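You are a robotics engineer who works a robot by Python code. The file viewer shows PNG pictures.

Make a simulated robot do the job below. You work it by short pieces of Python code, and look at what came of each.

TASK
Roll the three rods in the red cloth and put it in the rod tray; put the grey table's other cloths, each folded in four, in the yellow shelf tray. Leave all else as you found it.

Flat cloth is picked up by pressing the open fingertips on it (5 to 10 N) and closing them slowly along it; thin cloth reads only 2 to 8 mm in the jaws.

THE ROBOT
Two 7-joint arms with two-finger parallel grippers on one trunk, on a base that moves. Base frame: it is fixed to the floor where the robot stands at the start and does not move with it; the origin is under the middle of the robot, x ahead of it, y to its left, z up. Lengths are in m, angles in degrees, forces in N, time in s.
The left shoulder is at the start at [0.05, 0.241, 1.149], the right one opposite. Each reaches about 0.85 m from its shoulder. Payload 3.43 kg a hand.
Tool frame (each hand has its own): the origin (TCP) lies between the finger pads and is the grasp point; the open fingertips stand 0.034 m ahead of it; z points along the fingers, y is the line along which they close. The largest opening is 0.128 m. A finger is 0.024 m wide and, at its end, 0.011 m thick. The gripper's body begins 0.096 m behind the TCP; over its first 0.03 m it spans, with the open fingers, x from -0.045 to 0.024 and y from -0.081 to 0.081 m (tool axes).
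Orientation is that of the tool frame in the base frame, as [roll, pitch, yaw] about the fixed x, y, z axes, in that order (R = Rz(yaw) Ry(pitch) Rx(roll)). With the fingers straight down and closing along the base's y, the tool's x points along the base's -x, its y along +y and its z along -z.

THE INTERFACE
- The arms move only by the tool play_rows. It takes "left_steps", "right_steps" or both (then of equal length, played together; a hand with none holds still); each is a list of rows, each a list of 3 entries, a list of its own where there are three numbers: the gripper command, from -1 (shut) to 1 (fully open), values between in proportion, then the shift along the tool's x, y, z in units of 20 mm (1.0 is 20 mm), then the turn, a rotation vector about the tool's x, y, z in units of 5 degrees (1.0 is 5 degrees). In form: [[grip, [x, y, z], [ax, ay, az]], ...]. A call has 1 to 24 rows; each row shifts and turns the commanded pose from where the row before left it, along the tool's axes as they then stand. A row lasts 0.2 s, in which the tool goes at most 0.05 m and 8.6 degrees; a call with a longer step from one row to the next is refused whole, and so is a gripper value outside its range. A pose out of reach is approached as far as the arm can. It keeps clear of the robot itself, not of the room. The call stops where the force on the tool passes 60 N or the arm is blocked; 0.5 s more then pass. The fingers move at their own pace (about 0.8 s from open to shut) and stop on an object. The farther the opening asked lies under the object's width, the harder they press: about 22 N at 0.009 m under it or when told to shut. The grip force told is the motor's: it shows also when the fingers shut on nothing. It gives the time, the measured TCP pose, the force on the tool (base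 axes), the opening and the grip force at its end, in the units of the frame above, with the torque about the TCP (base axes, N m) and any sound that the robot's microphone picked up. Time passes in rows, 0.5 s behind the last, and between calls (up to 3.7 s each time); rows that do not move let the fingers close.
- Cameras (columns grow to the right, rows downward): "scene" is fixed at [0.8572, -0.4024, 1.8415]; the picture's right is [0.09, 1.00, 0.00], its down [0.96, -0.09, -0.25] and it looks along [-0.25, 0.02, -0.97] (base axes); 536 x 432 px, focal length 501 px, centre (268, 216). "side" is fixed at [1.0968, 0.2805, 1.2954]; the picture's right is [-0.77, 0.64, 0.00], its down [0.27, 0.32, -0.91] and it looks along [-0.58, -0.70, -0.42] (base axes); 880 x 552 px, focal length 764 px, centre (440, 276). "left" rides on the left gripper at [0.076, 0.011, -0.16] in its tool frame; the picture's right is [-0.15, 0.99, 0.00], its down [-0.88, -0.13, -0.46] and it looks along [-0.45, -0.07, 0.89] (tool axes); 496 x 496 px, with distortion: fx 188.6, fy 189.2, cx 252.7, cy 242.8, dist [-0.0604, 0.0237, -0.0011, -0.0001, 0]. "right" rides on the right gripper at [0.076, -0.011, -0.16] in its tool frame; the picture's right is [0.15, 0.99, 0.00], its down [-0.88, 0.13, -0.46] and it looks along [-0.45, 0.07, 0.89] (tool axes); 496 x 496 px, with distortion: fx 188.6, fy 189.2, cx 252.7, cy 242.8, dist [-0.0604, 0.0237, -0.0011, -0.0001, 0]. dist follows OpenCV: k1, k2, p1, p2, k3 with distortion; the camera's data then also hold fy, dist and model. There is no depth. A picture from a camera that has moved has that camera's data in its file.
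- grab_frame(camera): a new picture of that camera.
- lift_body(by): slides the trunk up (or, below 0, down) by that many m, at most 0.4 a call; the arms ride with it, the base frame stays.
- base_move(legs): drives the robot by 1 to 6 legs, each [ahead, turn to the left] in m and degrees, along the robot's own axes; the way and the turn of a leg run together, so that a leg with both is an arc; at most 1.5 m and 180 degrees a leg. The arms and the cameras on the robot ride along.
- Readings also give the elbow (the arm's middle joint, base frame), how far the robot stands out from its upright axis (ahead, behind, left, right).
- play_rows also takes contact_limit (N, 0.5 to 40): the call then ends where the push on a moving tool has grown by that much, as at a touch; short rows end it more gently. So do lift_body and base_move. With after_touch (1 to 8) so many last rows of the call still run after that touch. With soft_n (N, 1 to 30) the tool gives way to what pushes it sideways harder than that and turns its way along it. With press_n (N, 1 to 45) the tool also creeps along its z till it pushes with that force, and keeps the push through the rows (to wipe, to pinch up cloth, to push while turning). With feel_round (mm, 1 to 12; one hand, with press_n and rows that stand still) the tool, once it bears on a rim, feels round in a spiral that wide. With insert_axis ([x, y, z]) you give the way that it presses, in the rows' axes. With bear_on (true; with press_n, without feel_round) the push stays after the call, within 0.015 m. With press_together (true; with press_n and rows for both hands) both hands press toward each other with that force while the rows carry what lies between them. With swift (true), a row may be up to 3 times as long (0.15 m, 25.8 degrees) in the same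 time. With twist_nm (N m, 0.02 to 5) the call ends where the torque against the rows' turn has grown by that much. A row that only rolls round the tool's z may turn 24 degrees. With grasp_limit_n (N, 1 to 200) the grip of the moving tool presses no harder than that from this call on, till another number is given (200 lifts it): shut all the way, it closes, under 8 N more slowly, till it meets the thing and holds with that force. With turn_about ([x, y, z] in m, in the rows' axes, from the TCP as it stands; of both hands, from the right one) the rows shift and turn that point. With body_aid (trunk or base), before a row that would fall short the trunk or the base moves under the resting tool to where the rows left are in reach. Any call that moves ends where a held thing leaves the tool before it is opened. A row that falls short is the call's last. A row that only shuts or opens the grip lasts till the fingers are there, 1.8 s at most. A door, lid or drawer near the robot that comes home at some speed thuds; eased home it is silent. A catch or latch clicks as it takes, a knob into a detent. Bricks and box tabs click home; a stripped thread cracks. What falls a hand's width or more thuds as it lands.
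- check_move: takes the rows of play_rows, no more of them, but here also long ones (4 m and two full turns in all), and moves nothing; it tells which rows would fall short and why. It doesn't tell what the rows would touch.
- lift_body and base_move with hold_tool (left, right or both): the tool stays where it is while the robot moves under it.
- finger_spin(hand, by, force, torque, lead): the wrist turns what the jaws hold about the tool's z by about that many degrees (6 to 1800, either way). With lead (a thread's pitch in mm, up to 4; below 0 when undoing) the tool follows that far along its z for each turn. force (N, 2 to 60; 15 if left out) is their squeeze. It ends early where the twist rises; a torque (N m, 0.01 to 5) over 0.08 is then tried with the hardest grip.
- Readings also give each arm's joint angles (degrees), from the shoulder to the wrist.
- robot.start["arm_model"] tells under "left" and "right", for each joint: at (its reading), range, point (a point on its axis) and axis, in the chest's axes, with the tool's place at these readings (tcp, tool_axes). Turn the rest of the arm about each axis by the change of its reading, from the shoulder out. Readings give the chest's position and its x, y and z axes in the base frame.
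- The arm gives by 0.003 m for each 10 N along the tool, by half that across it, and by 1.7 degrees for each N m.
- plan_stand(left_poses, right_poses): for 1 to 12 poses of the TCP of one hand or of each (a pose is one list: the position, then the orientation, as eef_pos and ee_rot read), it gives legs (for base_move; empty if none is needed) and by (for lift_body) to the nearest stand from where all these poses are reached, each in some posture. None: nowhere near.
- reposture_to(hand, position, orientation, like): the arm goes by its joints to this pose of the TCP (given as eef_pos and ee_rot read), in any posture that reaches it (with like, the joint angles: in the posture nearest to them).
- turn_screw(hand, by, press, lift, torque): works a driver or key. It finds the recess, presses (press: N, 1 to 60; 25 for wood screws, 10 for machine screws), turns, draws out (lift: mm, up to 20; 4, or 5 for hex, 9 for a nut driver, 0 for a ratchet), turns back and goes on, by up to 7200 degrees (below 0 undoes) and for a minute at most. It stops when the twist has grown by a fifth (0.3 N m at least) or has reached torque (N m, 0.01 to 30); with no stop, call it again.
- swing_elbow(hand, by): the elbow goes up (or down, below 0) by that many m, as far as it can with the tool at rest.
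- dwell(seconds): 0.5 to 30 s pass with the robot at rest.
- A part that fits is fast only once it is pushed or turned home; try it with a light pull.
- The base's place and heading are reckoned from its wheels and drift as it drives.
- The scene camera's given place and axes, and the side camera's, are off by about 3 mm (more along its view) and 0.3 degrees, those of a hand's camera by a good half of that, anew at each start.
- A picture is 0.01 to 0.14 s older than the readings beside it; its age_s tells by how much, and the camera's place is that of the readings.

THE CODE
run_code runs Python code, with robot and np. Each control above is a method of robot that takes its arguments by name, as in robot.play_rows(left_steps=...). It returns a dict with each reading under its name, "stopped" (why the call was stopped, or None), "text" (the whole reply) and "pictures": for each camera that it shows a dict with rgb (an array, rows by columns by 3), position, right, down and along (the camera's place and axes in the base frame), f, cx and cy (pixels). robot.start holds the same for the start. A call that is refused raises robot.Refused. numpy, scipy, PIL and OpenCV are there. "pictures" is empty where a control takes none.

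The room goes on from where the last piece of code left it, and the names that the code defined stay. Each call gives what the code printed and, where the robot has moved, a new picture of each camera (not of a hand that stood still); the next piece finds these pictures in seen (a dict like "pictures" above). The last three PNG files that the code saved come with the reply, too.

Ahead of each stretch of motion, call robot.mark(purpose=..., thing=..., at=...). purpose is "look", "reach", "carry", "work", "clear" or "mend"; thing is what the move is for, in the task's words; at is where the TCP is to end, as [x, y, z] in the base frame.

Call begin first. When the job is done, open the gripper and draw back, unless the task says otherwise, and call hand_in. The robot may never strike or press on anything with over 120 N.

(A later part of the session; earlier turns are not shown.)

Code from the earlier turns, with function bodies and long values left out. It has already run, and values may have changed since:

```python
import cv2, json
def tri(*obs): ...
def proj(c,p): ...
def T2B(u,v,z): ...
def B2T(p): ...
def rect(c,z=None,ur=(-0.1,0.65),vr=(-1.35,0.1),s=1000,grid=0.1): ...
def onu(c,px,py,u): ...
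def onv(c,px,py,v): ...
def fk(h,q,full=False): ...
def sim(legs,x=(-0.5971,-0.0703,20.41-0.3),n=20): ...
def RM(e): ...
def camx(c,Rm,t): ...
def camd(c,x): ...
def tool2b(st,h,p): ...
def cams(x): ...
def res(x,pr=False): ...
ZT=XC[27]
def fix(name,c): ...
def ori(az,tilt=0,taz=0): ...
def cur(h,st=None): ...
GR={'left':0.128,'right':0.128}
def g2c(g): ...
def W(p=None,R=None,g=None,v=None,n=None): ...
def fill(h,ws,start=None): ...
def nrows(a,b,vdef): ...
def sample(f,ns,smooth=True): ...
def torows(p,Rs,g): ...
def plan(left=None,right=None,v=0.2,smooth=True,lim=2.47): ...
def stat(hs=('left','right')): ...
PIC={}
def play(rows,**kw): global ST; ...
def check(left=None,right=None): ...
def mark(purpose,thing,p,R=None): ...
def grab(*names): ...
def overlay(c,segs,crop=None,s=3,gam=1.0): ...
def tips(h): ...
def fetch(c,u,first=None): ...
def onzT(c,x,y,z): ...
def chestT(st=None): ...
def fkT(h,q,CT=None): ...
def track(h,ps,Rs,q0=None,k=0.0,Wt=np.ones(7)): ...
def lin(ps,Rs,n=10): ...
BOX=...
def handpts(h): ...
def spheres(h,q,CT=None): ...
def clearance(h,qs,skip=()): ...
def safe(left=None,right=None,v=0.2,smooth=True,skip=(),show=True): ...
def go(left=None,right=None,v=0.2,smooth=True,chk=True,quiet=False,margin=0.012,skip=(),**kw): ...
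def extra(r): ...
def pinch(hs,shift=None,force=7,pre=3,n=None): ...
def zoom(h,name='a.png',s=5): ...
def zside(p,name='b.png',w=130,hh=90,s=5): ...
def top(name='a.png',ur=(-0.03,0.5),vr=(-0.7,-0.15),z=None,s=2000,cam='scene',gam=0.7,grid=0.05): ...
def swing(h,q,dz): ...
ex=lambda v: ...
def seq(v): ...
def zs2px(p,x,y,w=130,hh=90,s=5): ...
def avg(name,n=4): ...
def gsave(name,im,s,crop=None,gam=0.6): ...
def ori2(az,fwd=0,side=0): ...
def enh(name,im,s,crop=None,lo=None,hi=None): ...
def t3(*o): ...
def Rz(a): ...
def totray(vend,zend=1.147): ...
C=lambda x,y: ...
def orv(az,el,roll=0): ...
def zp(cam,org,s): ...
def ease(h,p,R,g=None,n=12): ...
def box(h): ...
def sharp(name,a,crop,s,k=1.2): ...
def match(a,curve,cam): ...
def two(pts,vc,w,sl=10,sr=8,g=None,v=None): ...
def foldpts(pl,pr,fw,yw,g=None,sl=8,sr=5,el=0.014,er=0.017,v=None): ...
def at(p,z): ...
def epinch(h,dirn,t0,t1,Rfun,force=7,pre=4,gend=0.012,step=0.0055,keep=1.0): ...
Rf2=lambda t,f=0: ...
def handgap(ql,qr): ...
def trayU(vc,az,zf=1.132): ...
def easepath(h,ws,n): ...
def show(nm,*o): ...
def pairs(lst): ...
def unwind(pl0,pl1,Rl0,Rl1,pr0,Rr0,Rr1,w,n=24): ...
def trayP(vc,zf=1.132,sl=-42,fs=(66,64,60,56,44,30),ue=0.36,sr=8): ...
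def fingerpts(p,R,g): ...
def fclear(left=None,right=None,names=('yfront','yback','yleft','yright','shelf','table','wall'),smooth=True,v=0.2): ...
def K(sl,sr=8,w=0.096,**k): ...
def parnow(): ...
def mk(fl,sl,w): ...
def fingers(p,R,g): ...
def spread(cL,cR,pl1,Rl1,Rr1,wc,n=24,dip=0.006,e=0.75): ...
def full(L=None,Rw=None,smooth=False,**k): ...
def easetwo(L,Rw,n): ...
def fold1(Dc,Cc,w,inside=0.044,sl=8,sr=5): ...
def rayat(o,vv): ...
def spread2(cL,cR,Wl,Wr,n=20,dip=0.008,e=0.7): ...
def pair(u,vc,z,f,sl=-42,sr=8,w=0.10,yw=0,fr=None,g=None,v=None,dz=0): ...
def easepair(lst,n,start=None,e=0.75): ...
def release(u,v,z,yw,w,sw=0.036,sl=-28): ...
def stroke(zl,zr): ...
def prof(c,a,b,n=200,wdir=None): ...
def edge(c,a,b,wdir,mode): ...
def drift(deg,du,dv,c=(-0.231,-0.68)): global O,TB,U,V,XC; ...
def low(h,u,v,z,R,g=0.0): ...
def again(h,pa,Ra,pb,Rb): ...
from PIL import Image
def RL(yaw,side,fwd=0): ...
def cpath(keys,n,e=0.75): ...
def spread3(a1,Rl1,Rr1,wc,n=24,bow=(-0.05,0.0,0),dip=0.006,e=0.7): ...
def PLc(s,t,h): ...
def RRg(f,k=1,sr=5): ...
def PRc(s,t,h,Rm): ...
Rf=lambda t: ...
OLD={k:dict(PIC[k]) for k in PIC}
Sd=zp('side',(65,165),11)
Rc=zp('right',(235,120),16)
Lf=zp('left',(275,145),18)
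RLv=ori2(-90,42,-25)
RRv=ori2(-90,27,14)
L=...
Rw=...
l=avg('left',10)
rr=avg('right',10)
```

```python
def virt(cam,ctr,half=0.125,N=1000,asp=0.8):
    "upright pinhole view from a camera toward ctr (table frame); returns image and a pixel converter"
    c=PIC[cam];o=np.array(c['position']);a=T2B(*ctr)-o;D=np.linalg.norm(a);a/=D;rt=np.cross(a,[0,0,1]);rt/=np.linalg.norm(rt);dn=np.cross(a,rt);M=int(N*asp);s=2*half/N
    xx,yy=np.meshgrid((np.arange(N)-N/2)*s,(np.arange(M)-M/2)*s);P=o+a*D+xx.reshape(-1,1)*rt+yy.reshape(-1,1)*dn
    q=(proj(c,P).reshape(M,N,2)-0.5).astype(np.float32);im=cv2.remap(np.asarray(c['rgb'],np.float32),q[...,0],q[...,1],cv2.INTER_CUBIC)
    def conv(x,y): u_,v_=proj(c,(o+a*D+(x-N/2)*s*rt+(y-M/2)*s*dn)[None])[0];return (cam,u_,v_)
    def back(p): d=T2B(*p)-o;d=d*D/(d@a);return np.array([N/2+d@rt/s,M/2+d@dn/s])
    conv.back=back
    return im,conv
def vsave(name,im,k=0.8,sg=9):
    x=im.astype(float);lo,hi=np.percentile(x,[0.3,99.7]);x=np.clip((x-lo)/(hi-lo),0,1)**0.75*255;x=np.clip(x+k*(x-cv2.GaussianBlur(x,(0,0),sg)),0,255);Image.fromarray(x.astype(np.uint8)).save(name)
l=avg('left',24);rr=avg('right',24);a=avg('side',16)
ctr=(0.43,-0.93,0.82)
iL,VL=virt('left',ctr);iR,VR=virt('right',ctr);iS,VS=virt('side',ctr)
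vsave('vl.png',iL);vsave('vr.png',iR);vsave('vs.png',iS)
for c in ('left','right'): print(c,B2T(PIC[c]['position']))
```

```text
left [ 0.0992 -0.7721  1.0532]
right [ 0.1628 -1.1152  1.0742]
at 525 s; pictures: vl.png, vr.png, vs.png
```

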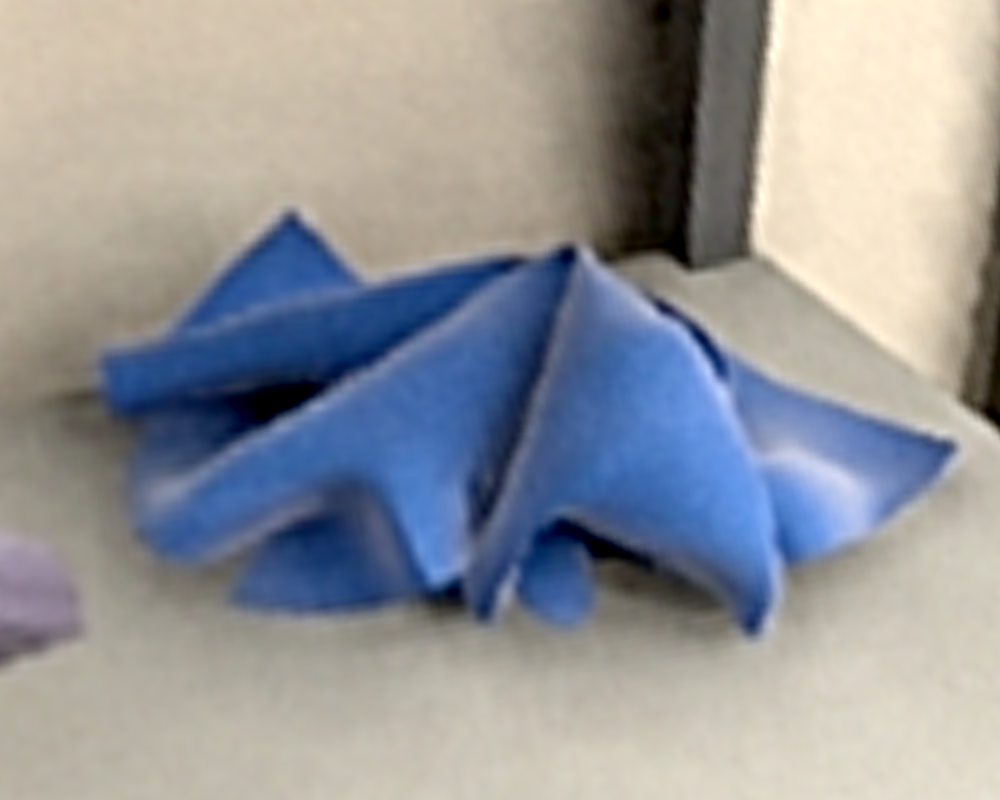

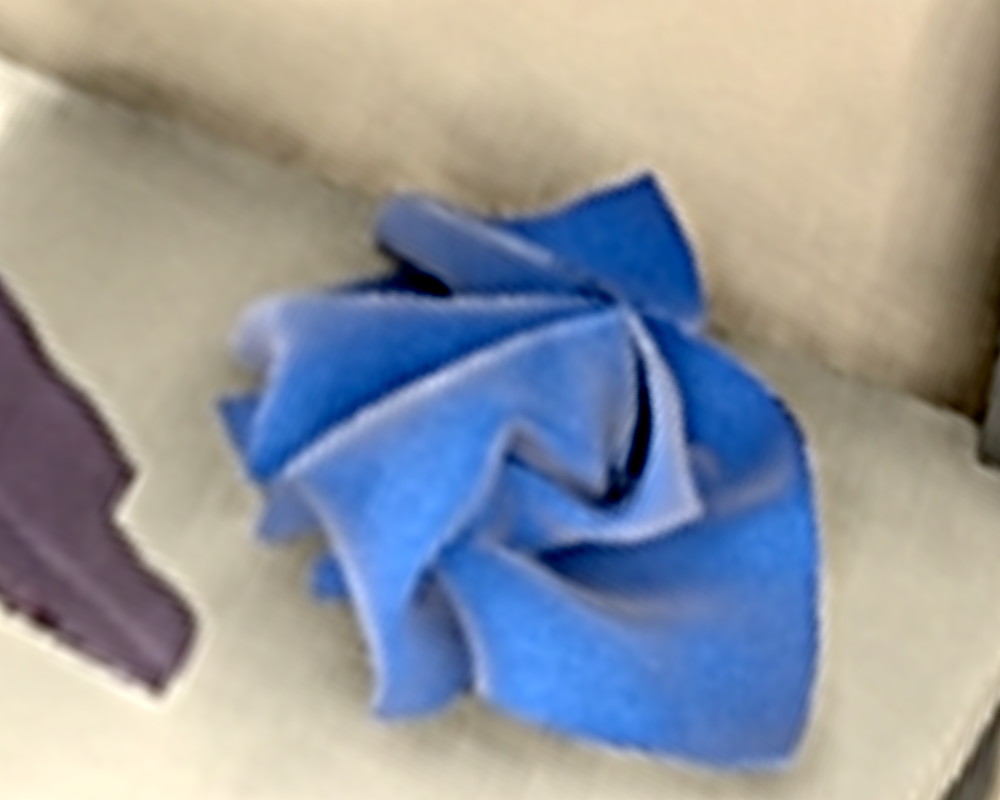

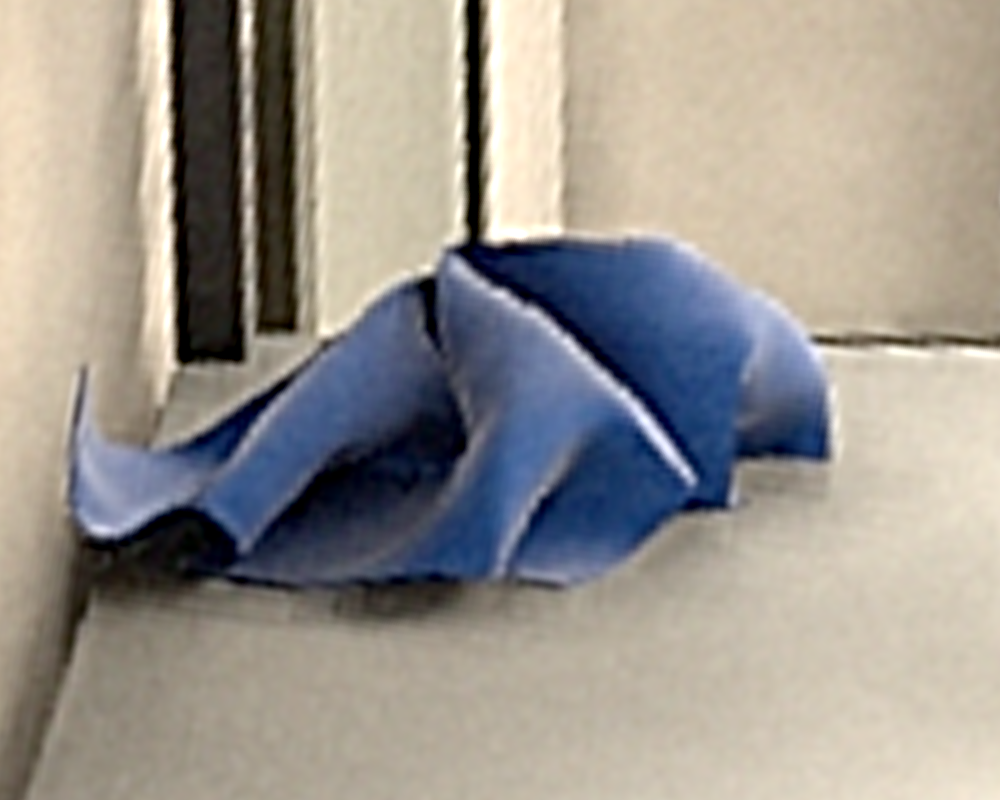

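```python
F={'wall corner':[VL(292,208),VR(652,170),VS(85,362)],'right corner':[VL(962,448),VR(797,765)],'leftfront corner':[VL(228,603),VR(216,402)],'small tip':[VL(562,628),VR(316,592)],
'front pleat foot':[VL(756,636),VR(380,718),VS(831,459)],'mid pleat foot':[VL(484,620),VR(262,538),VS(733,506)],'pleat2 apex':[VL(437,585),VR(258,478),VS(695,487)],'peak':[VL(575,247),VR(625,310)],'mid pleat knee':[VL(468,575),VR(285,475)]}
for k,o in F.items(): print(k,t3(*o),t3(*o[:2]))
for q in [(700,765),(600,738),(482,692),(812,680),(818,560),(808,440),(750,365)]:
    print(q,onzT(PIC['right'],*VR(*q)[1:],ZT+0.003),match(VR(*q),[(962,448),(880,520),(790,565)] if q[0]<790 and q[1]>600 else [(962,448),(850,410),(730,355)],VL))
im=np.hstack([rect(PIC[c],z=ZT+0.003,ur=(0.30,0.55),vr=(-1.08,-0.82),s=3000,grid=0.05) for c in ('left','right')]);gsave('t.png',im,1,None,0.55)
```

```text
wall corner (array([ 0.5318, -0.9129,  0.8323]), np.float64(0.001)) (array([ 0.5327, -0.9126,  0.8313]), np.float64(0.0001))
right corner (array([ 0.3819, -1.0385,  0.8032]), np.float64(0.0001)) (array([ 0.3819, -1.0385,  0.8032]), np.float64(0.0001))
leftfront corner (array([ 0.4093, -0.8506,  0.7977]), np.float64(0.0004)) (array([ 0.4093, -0.8506,  0.7977]), np.float64(0.0004))
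small tip (array([ 0.3707, -0.9177,  0.7949]), np.float64(0.0005)) (array([ 0.3707, -0.9177,  0.7949]), np.float64(0.0005))
front pleat foot (array([ 0.3472, -0.9554,  0.7973]), np.float64(0.0009)) (array([ 0.3476, -0.9553,  0.7964]), np.float64(0.0006))
mid pleat foot (array([ 0.3716, -0.8996,  0.803 ]), np.float64(0.0015)) (array([ 0.3732, -0.8994,  0.8015]), np.float64(0.001))
pleat2 apex (array([ 0.3805, -0.8914,  0.8104]), np.float64(0.0007)) (array([ 0.3816, -0.8912,  0.8094]), np.float64(0.0001))
peak (array([ 0.4428, -0.957 ,  0.8508]), np.float64(0.0001)) (array([ 0.4428, -0.957 ,  0.8508]), np.float64(0.0001))
mid pleat knee (array([ 0.3827, -0.8985,  0.811 ]), np.float64(0.0018)) (array([ 0.3827, -0.8985,  0.811 ]), np.float64(0.0018))
(700, 765) [ 0.373  -1.0208  0.7995] (array([ 0.3831, -1.0162,  0.7865]), np.float64(0.0001), array([880., 520.]))
(600, 738) [ 0.3672 -0.9996  0.7995] (array([ 0.365 , -1.0009,  0.8031]), np.float64(0.0004), array([880., 520.]))
(482, 692) [ 0.3635 -0.9713  0.7995] (array([ 0.3423, -0.9865,  0.8286]), np.float64(0.0), array([902., 500.]))
(812, 680) [ 0.4081 -1.0295  0.7995] (array([ 0.4082, -1.0295,  0.7997]), np.float64(0.0002), array([870., 417.]))
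(818, 560) [ 0.4438 -1.0135  0.7995] (array([ 0.4426, -1.0139,  0.8011]), np.float64(0.0003), array([752., 365.]))
(808, 440) [ 0.4835 -0.9911  0.7995] (array([ 0.4472, -1.0036,  0.8165]), np.float64(0.0108), array([730., 355.]))
(750, 365) [ 0.504  -0.9631  0.7995] (array([ 0.4327, -0.9913,  0.8348]), np.float64(0.0172), array([730., 355.]))
at 525 s; pictures: t.png
```

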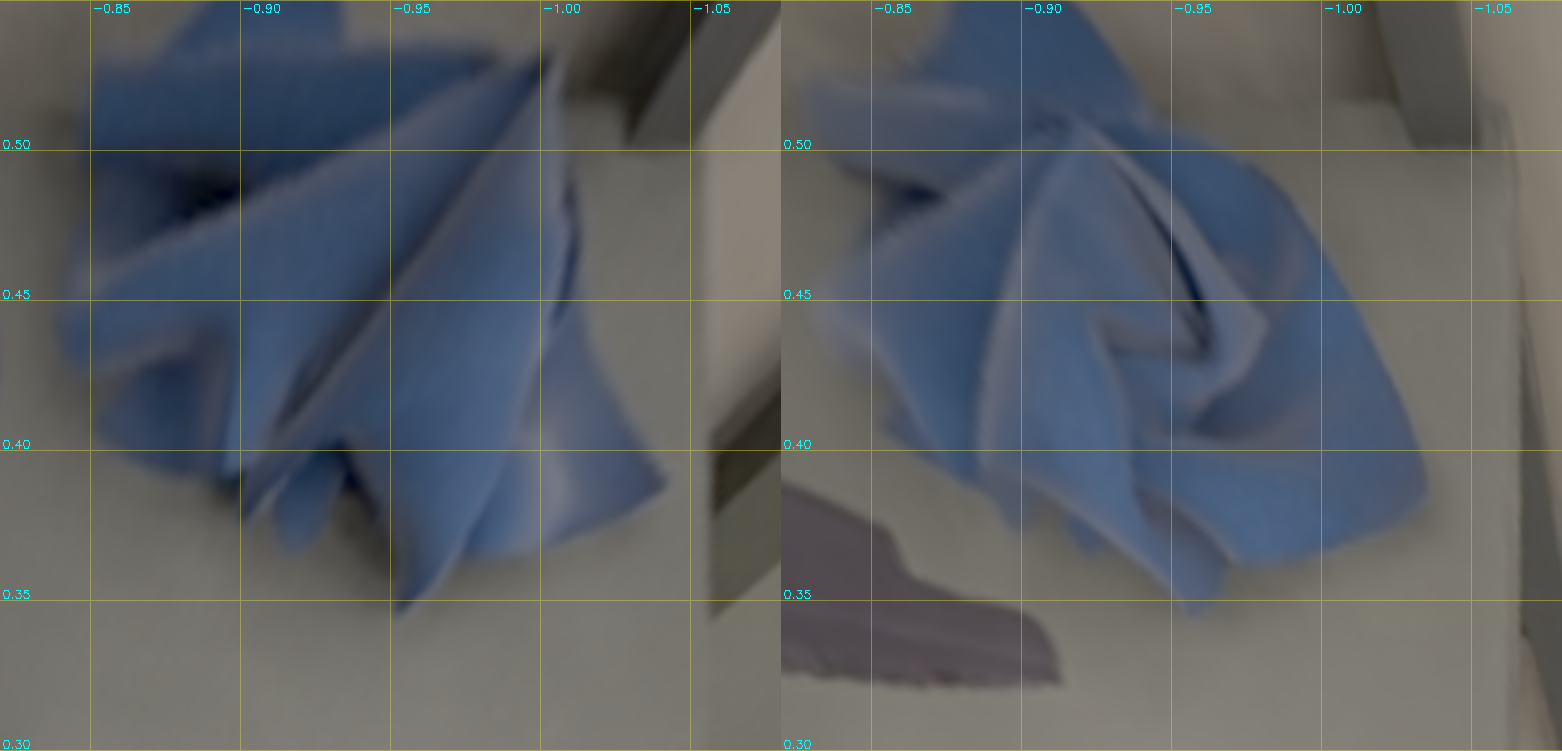

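```python
gsave('o.png',OLD['right']['rgb'],3,(120,0,450,260),0.55)
gsave('r.png',PIC['right']['rgb'],3,(60,0,400,200),0.5)
gsave('l.png',PIC['left']['rgb'],3,(0,0,340,260),0.5)
```

```text
at 525 s; pictures: o.png, r.png, l.png
```

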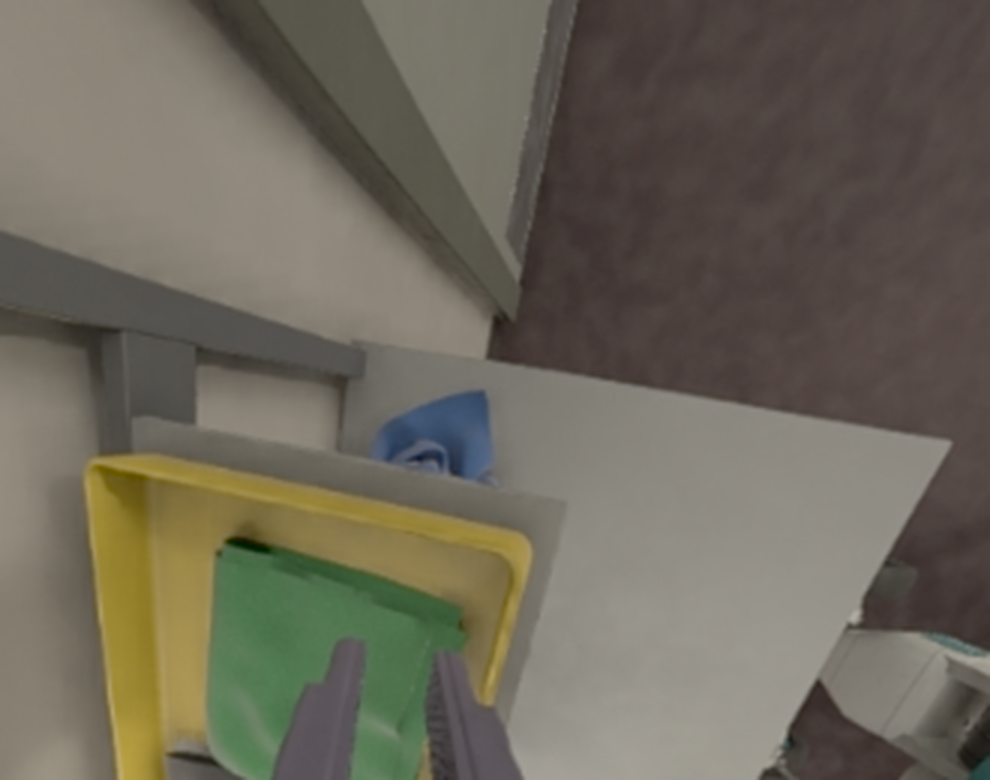

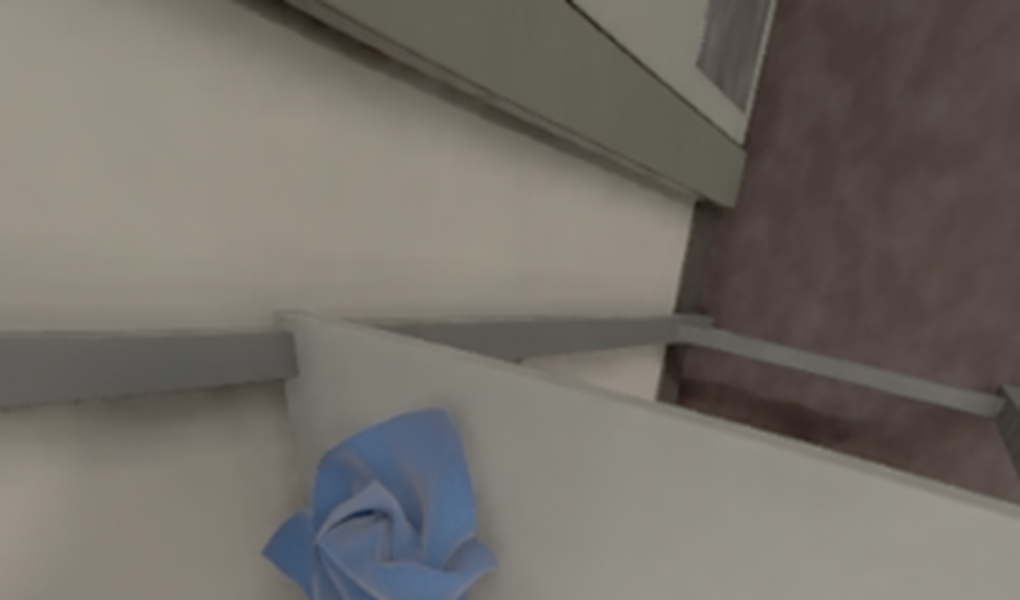

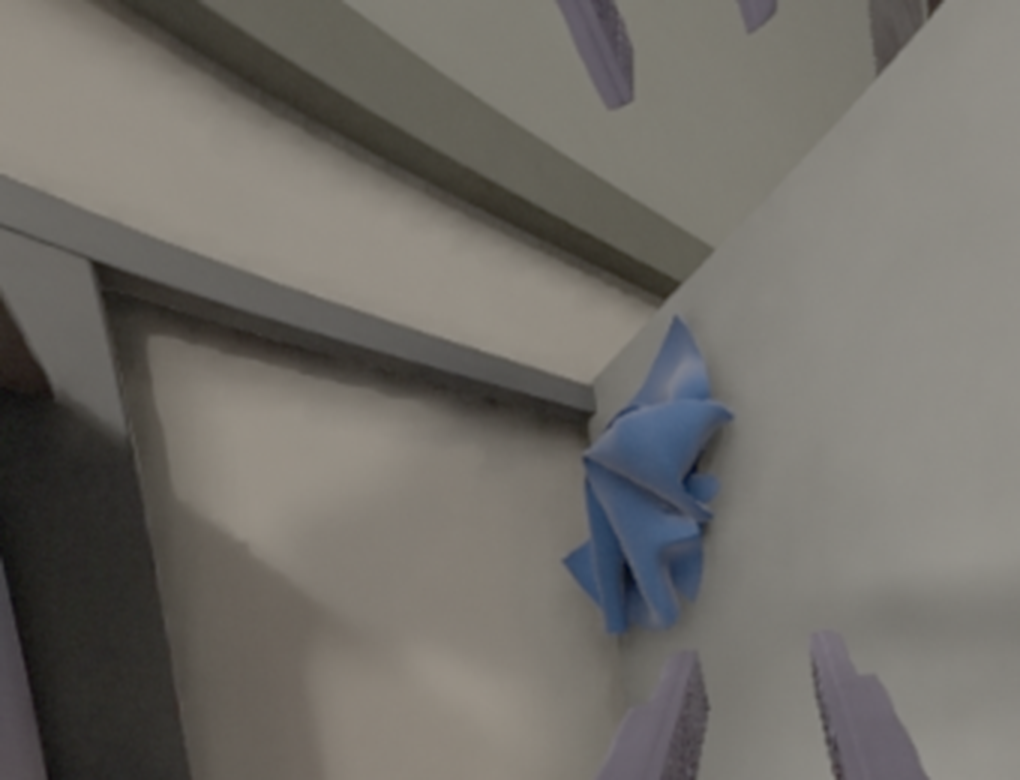

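```python
Oc=zp('right',(120,0),3);Rc=zp('right',(60,0),3)
for q in [(567,502),(135,417)]: print('shelf',onzT(OLD['right'],*Oc(*q)[1:],ZT+0.3275))
for q in [(735,207),(747,152),(697,200)]: print('door frame foot',onzT(PIC['right'],*Rc(*q)[1:],0.0))
print('table right',onzT(PIC['right'],*Rc(290,313)[1:],ZT),onzT(OLD['right'],*Oc(950,441)[1:],ZT),onzT(OLD['right'],*Oc(360,342)[1:],ZT))
BOX['shelf']=((0.271,-0.998,1.11),(0.52,-0.632,1.127));BOX['bracket2']=((0.3,-0.995,1.088),(0.52,-0.94,1.112));BOX['door']=((0.47,-2.0,0),(0.6,-1.33,2.2))
BOX['rail']=((0.5,-1.06,1.05),(0.55,0.1,1.13));BOX['post']=((0.495,-1.058,0.79),(0.53,-1.025,1.6))
Cb=np.array([0.3819,-1.0385]);eB=np.array([0.3702,-1.012])-Cb;eB/=np.linalg.norm(eB);eA=np.array([eB[1],-eB[0]]);YB=np.degrees(np.arctan2(eA[1],eA[0]));print(eB,eA,YB)
for sd in (6,9,12):
    Rfb=lambda t:Rz(YB)@ori2(-90,t,sd)
    pp=np.r_[Cb+0.014*eB+0.009*eA,0.8045]
    Rw=easepath('right',[W((0.28,-1.025,0.895),Rz(10)@ori2(-90,17,13),0.034),W(pp+[-0.025,-0.003,0.05],Rz(YB-3)@ori2(-90,8,sd+1),0.032),W(pp+[-0.002,0,0.022],Rfb(5),0.031),W(pp,Rfb(5),0.031)],13)
    full(None,Rw)
```

```text
shelf [ 0.2718 -0.9925  1.124 ]
shelf [ 0.4989 -0.9916  1.124 ]
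door frame foot [ 0.5005 -1.195   0.    ]
door frame foot [ 0.5022 -1.252   0.    ]
door frame foot [ 0.5609 -1.1962  0.    ]
table right [ 0.5045 -1.0624  0.7965] [ 0.0031 -1.0626  0.7965] [ 0.5102 -1.0615  0.7965]
[-0.4039  0.9148] [0.9148 0.4039] 23.821910758038825
right 13 rows; end q [  88.   36. -107.   46.  109.  -73. -107.] elbow [ 0.08 -1.09  1.14] {'shelf': (0.01, 9, 'hand'), 'bracket2': (0.01, 10, 'hand'), 'rail': (0.05, 9, 'hand'), 'wall': (0.057, 12, 'hand'), 'post': (0.03, 12, 'hand'), 'yfront': (0.044, 9, 'arm'), 'yright': (0.034, 9, 'hand')}
13 rows: every row is in reach
right 13 rows; end q [  87.   35. -106.   41.  112.  -75. -111.] elbow [ 0.09 -1.08  1.13] {'shelf': (0.022, 9, 'hand'), 'bracket2': (0.023, 10, 'hand'), 'rail': (0.048, 9, 'hand'), 'wall': (0.055, 12, 'hand'), 'post': (0.028, 12, 'hand'), 'yfront': (0.051, 10, 'arm'), 'yright': (0.047, 9, 'hand')}
13 rows: every row is in reach
right 13 rows; end q [  86.   33. -105.   34.  115.  -78. -116.] elbow [ 0.09 -1.07  1.13] {'shelf': (0.032, 12, 'arm'), 'bracket2': (0.035, 6, 'hand'), 'rail': (0.047, 9, 'hand'), 'wall': (0.051, 12, 'hand'), 'post': (0.024, 12, 'hand'), 'yfront': (0.056, 10, 'arm'), 'yright': (0.056, 10, 'arm')}
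13 rows: every row is in reach
at 525 s; pictures: scene, side
```

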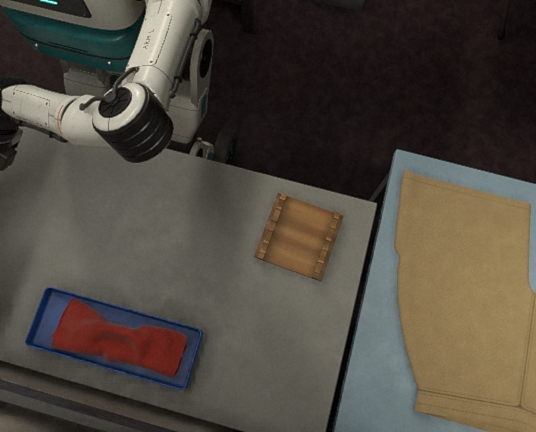

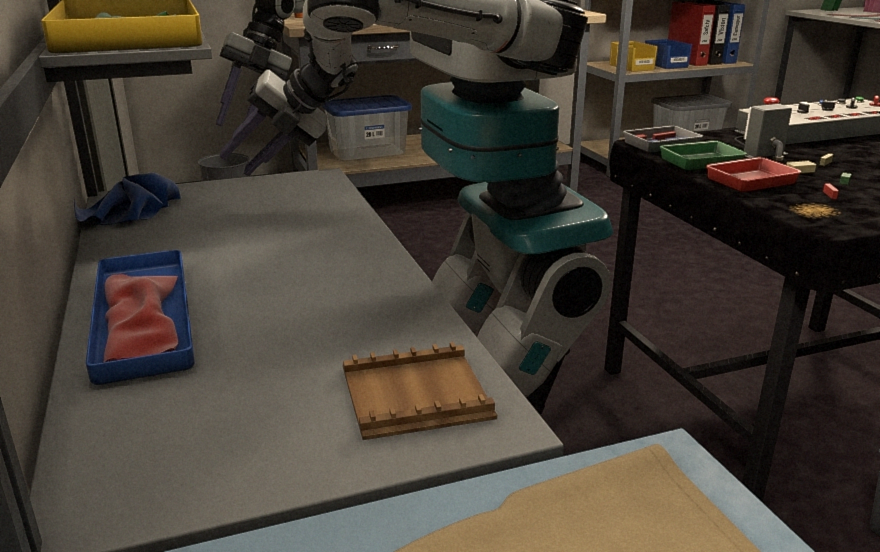

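```python
BOX['door']=((0.498,-2.0,0),(0.6,-1.19,2.2))
sd=10;Rfb=lambda t:Rz(YB)@ori2(-90,t,sd)
pp=np.r_[Cb+0.016*eB+0.009*eA,0.807]
Rw=easepath('right',[W((0.28,-1.03,0.892),Rz(10)@ori2(-90,18,14),0.035),W(pp+[-0.025,-0.005,0.048],Rz(YB-3)@ori2(-90,9,sd+2),0.033),W(pp+[-0.002,0,0.02],Rfb(5),0.032),W(pp,Rfb(5),0.032)],14)
full(None,Rw)
mark('reach','blue cloth',pp,Rfb(5))
r=go(None,Rw,smooth=False)
l=avg('left',12);rr=avg('right',12)
gsave('r.png',rr,6,(175,150,325,270),0.5)
iL,VL=virt('left',(0.385,-1.0,0.815),half=0.08);vsave('vl.png',iL,0.6,14)
```

```text
right 14 rows; end q [  87.   34. -105.   40.  113.  -76. -112.] elbow [ 0.09 -1.08  1.13] {'shelf': (0.025, 10, 'hand'), 'bracket2': (0.026, 11, 'hand'), 'rail': (0.048, 10, 'hand'), 'wall': (0.054, 13, 'hand'), 'post': (0.027, 13, 'hand'), 'yfront': (0.052, 11, 'arm'), 'yright': (0.049, 10, 'hand')}
14 rows: every row is in reach
right tip [ 0.383  -1.0199  0.8077] z [ 0.01  0.19 -0.98] x [ 0.41 -0.89 -0.17] gap 0.0336 gf 0.1 F [-0.1 -0.8  0.8] q [90.5, 33.8, -114.5, 40.7, 120.6, -73.8, -113.0] elb [ 0.09 -1.08  1.14]
at 529 s; pictures: scene, right, side, r.png, vl.png
```

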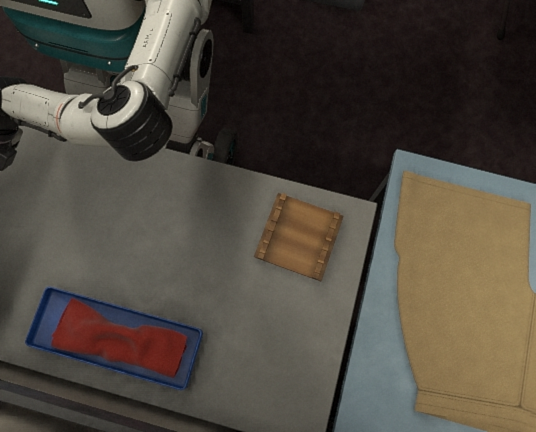

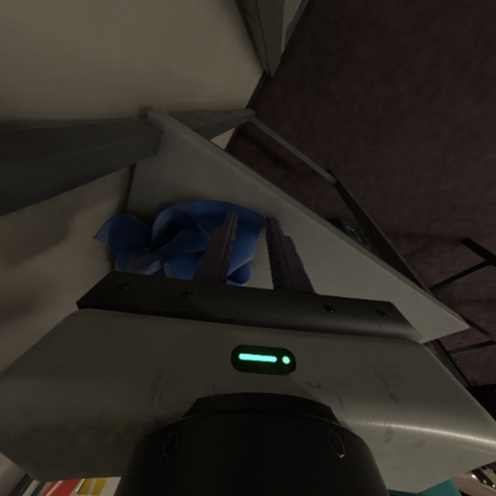

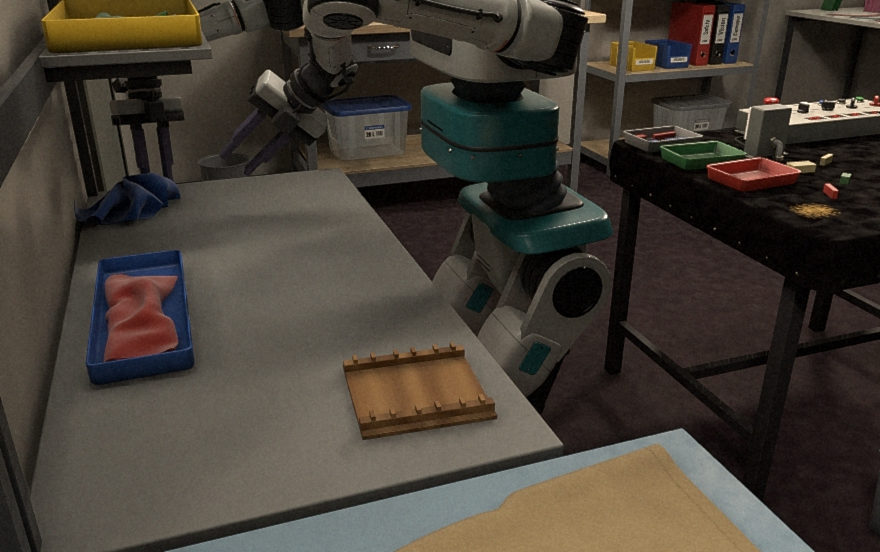

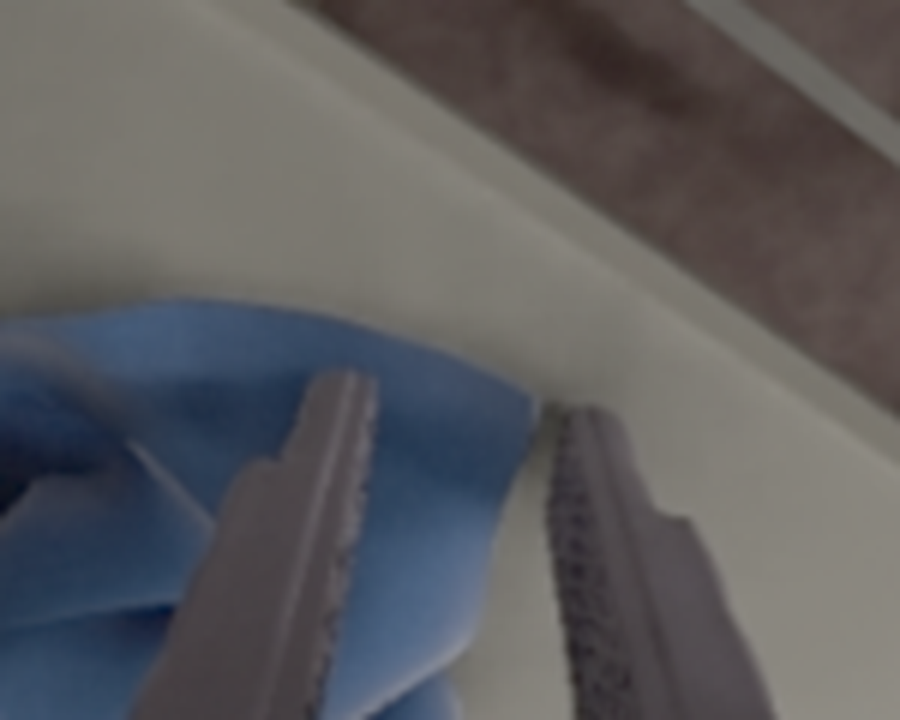

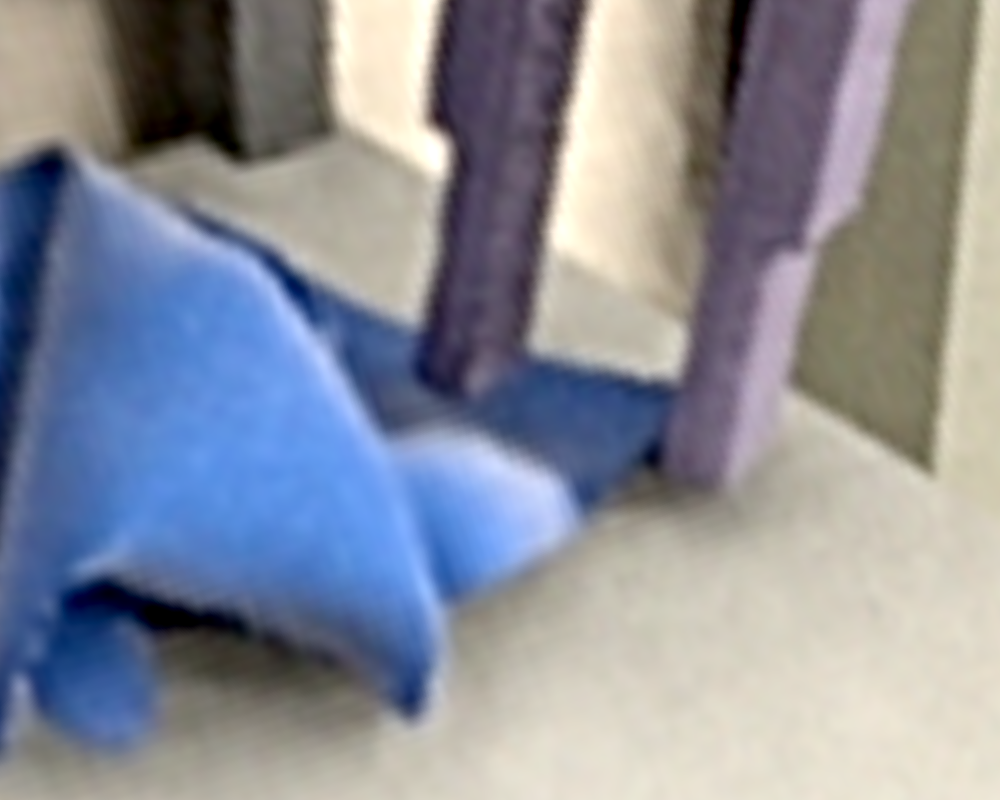

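```python
GR['right']=0.0335
mark('work','blue cloth',pp+0.013*np.r_[eA,0]-[0,0,0.004],Rfb(8))
r=epinch('right',np.r_[eA,0],5,8,Rfb,force=7,pre=4,step=0.005)
print(r['stopped'])
l=avg('left',12);rr=avg('right',12)
gsave('r.png',rr,8,(195,170,305,260),0.5)
iL,VL=virt('left',(0.395,-1.01,0.815),half=0.06);vsave('vl.png',iL,0.6,16)
```

```text
right tip [ 0.3944 -1.0135  0.8042] z [ 0.05  0.22 -0.97] x [ 0.42 -0.89 -0.17] gap 0.0017 gf 21.8 F [-4.2 -1.5  5.9] q [89.2, 33.9, -112.6, 40.5, 120.4, -71.1, -113.8] elb [ 0.09 -1.08  1.14]
None
at 531 s; pictures: scene, right, side, r.png, vl.png
```

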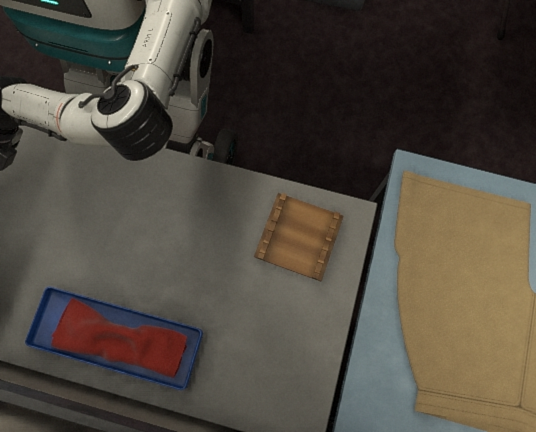

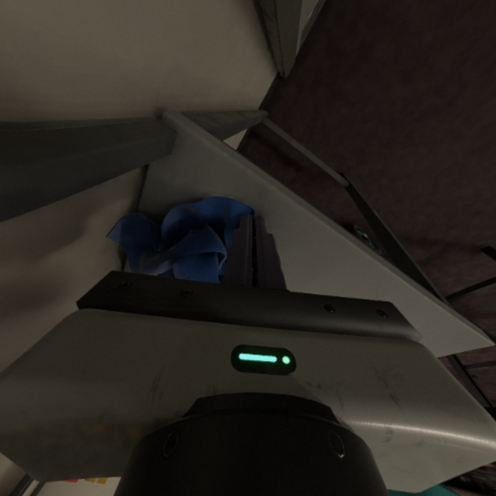

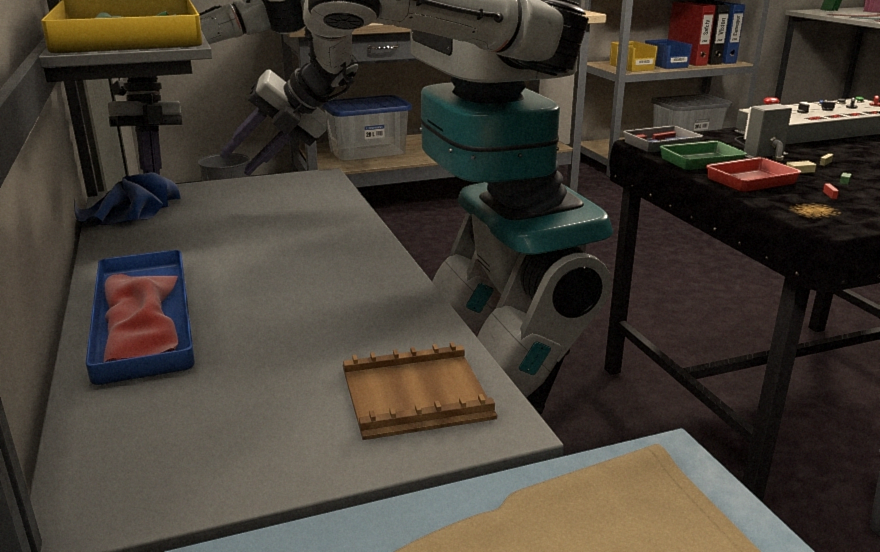

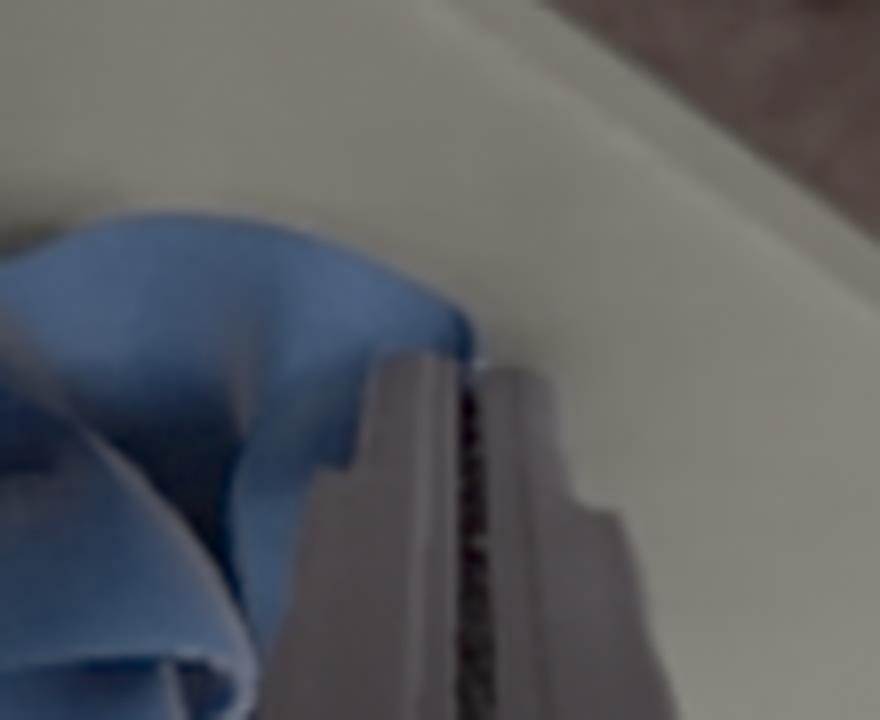

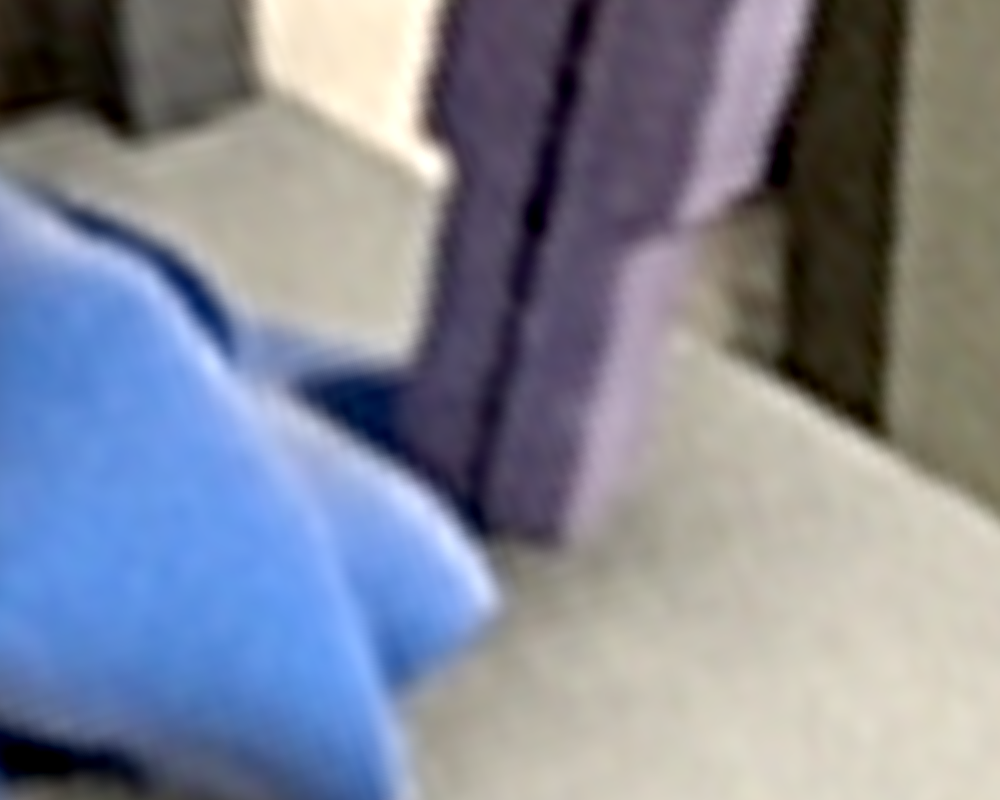

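```python
p,Rm=cur('right')
Rw=easepath('right',[W(p+[-0.008,-0.003,0.014],Rz(22)@ori2(-90,9,11)),W((0.325,-1.025,0.85),Rz(18)@ori2(-90,14,13))],8)
full(None,Rw)
mark('carry','blue cloth',Rw[-1]['p'],Rw[-1]['R'])
r=go(None,Rw,smooth=False)
l=avg('left',8);rr=avg('right',8)
gsave('r.png',rr,6,(150,150,310,280),0.5)
iL,VL=virt('left',(0.37,-0.99,0.83),half=0.11);vsave('vl.png',iL,0.6,12)
```

```text
right 8 rows; end q [  97.   59. -109.   78.  111.  -65.  -96.] elbow [-0.   -1.17  1.17] {'shelf': (0.03, 0, 'arm'), 'bracket2': (0.028, 0, 'hand'), 'rail': (0.058, 1, 'hand'), 'wall': (0.052, 0, 'hand'), 'post': (0.025, 0, 'hand'), 'yfront': (0.055, 0, 'arm'), 'yright': (0.055, 0, 'arm')}
8 rows: every row is in reach
right tip [ 0.3263 -1.0242  0.8478] z [ 0.15  0.29 -0.95] x [ 0.35 -0.91 -0.22] gap 0.0017 gf 21.6 F [0.1 0.3 0.3] q [100.4, 57.6, -115.1, 77.4, 114.2, -62.4, -97.2] elb [ 0.   -1.17  1.18]
at 534 s; pictures: scene, right, side, r.png, vl.png
```

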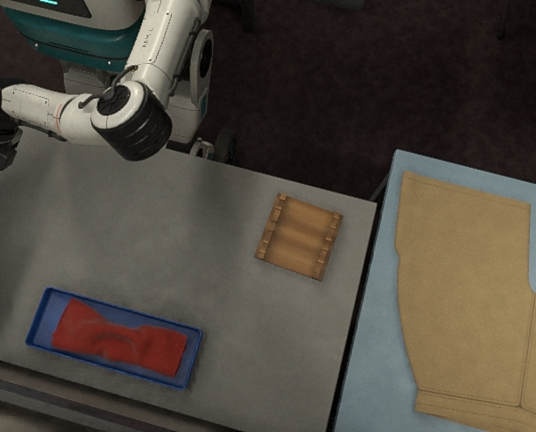

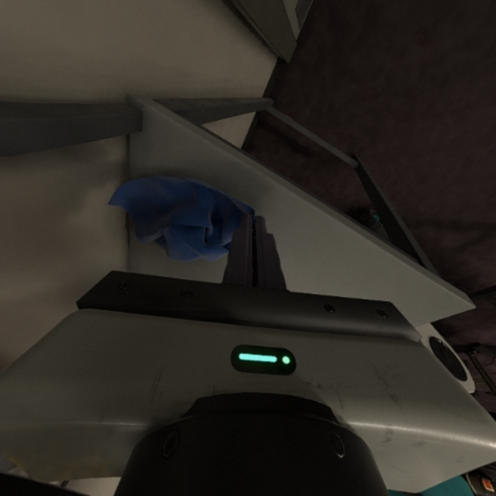

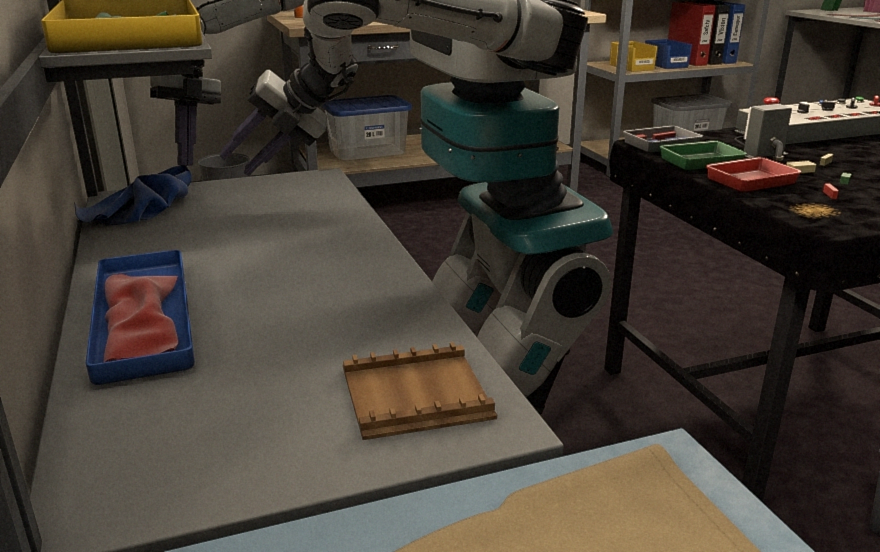

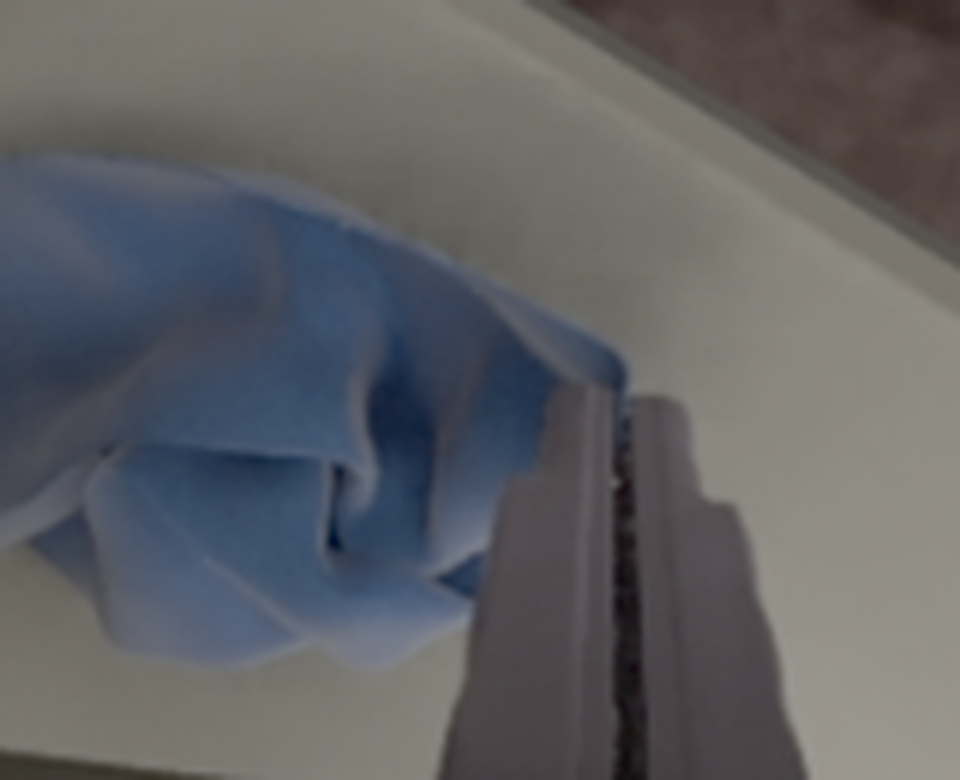

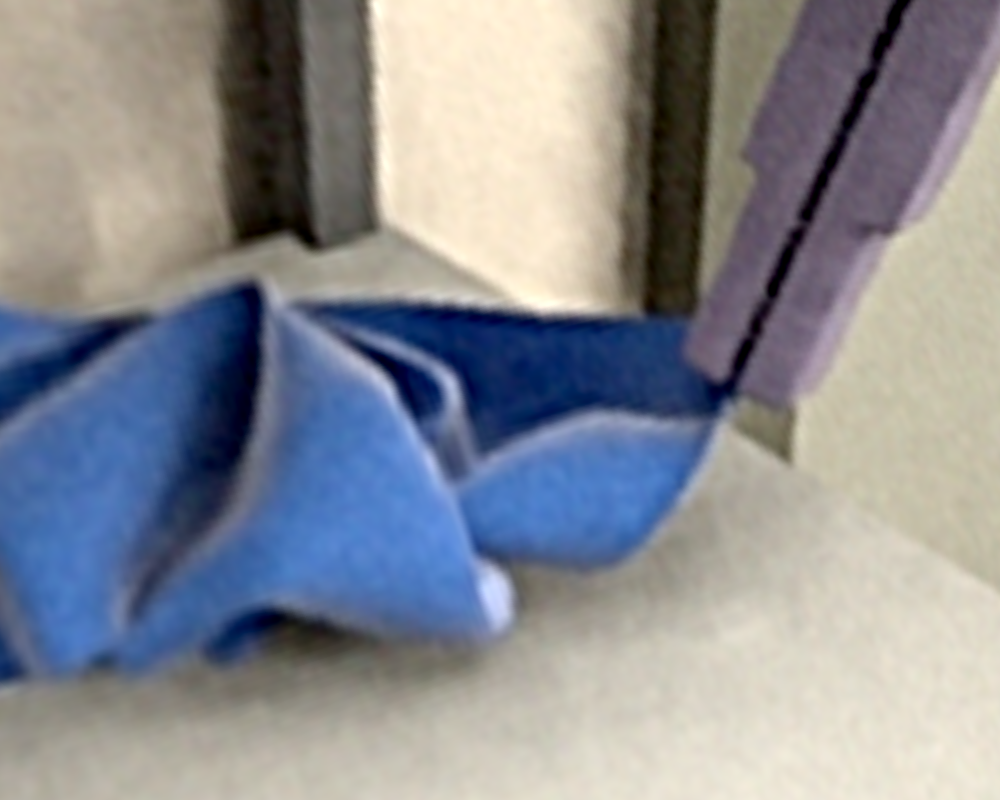

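```python
RRh=ori2(-90,15,-4);RLw=orv(-75,-25,0)
Rw=easepath('right',[W((0.235,-1.0,0.895),Rz(10)@ori2(-90,16,12)),W((0.175,-0.90,0.985),Rz(4)@ori2(-90,14,8)),W((0.16,-0.75,1.09),ori2(-90,14,3)),W((0.175,-0.58,1.168),RRh)],24)
L=easepath('left',[W((0.20,-0.66,0.925),ori2(-90,30,-34),0.04),W((0.165,-0.47,0.935),ori2(-90,22,-52),0.04),W((0.15,-0.335,0.935),RLw,0.04)],18);L+=[W(n=1)]*6
full(L,Rw)
```

```text
left 24 rows; end q [ 113.   98. -128.   94.  -26.   72.  -99.] elbow [-0.2  -0.13  1.13] {}
right 24 rows; end q [ 133.  -10.  -88.   65.  115. -103.  -12.] elbow [ 0.04 -0.85  1.36] {'shelf': (0.016, 6, 'hand'), 'bracket2': (0.029, 5, 'hand'), 'yfront': (0.039, 7, 'hand'), 'yright': (0.039, 7, 'hand')}
24 rows: every row is in reach
handgap 0.221
at 534 s; pictures: scene, side
```

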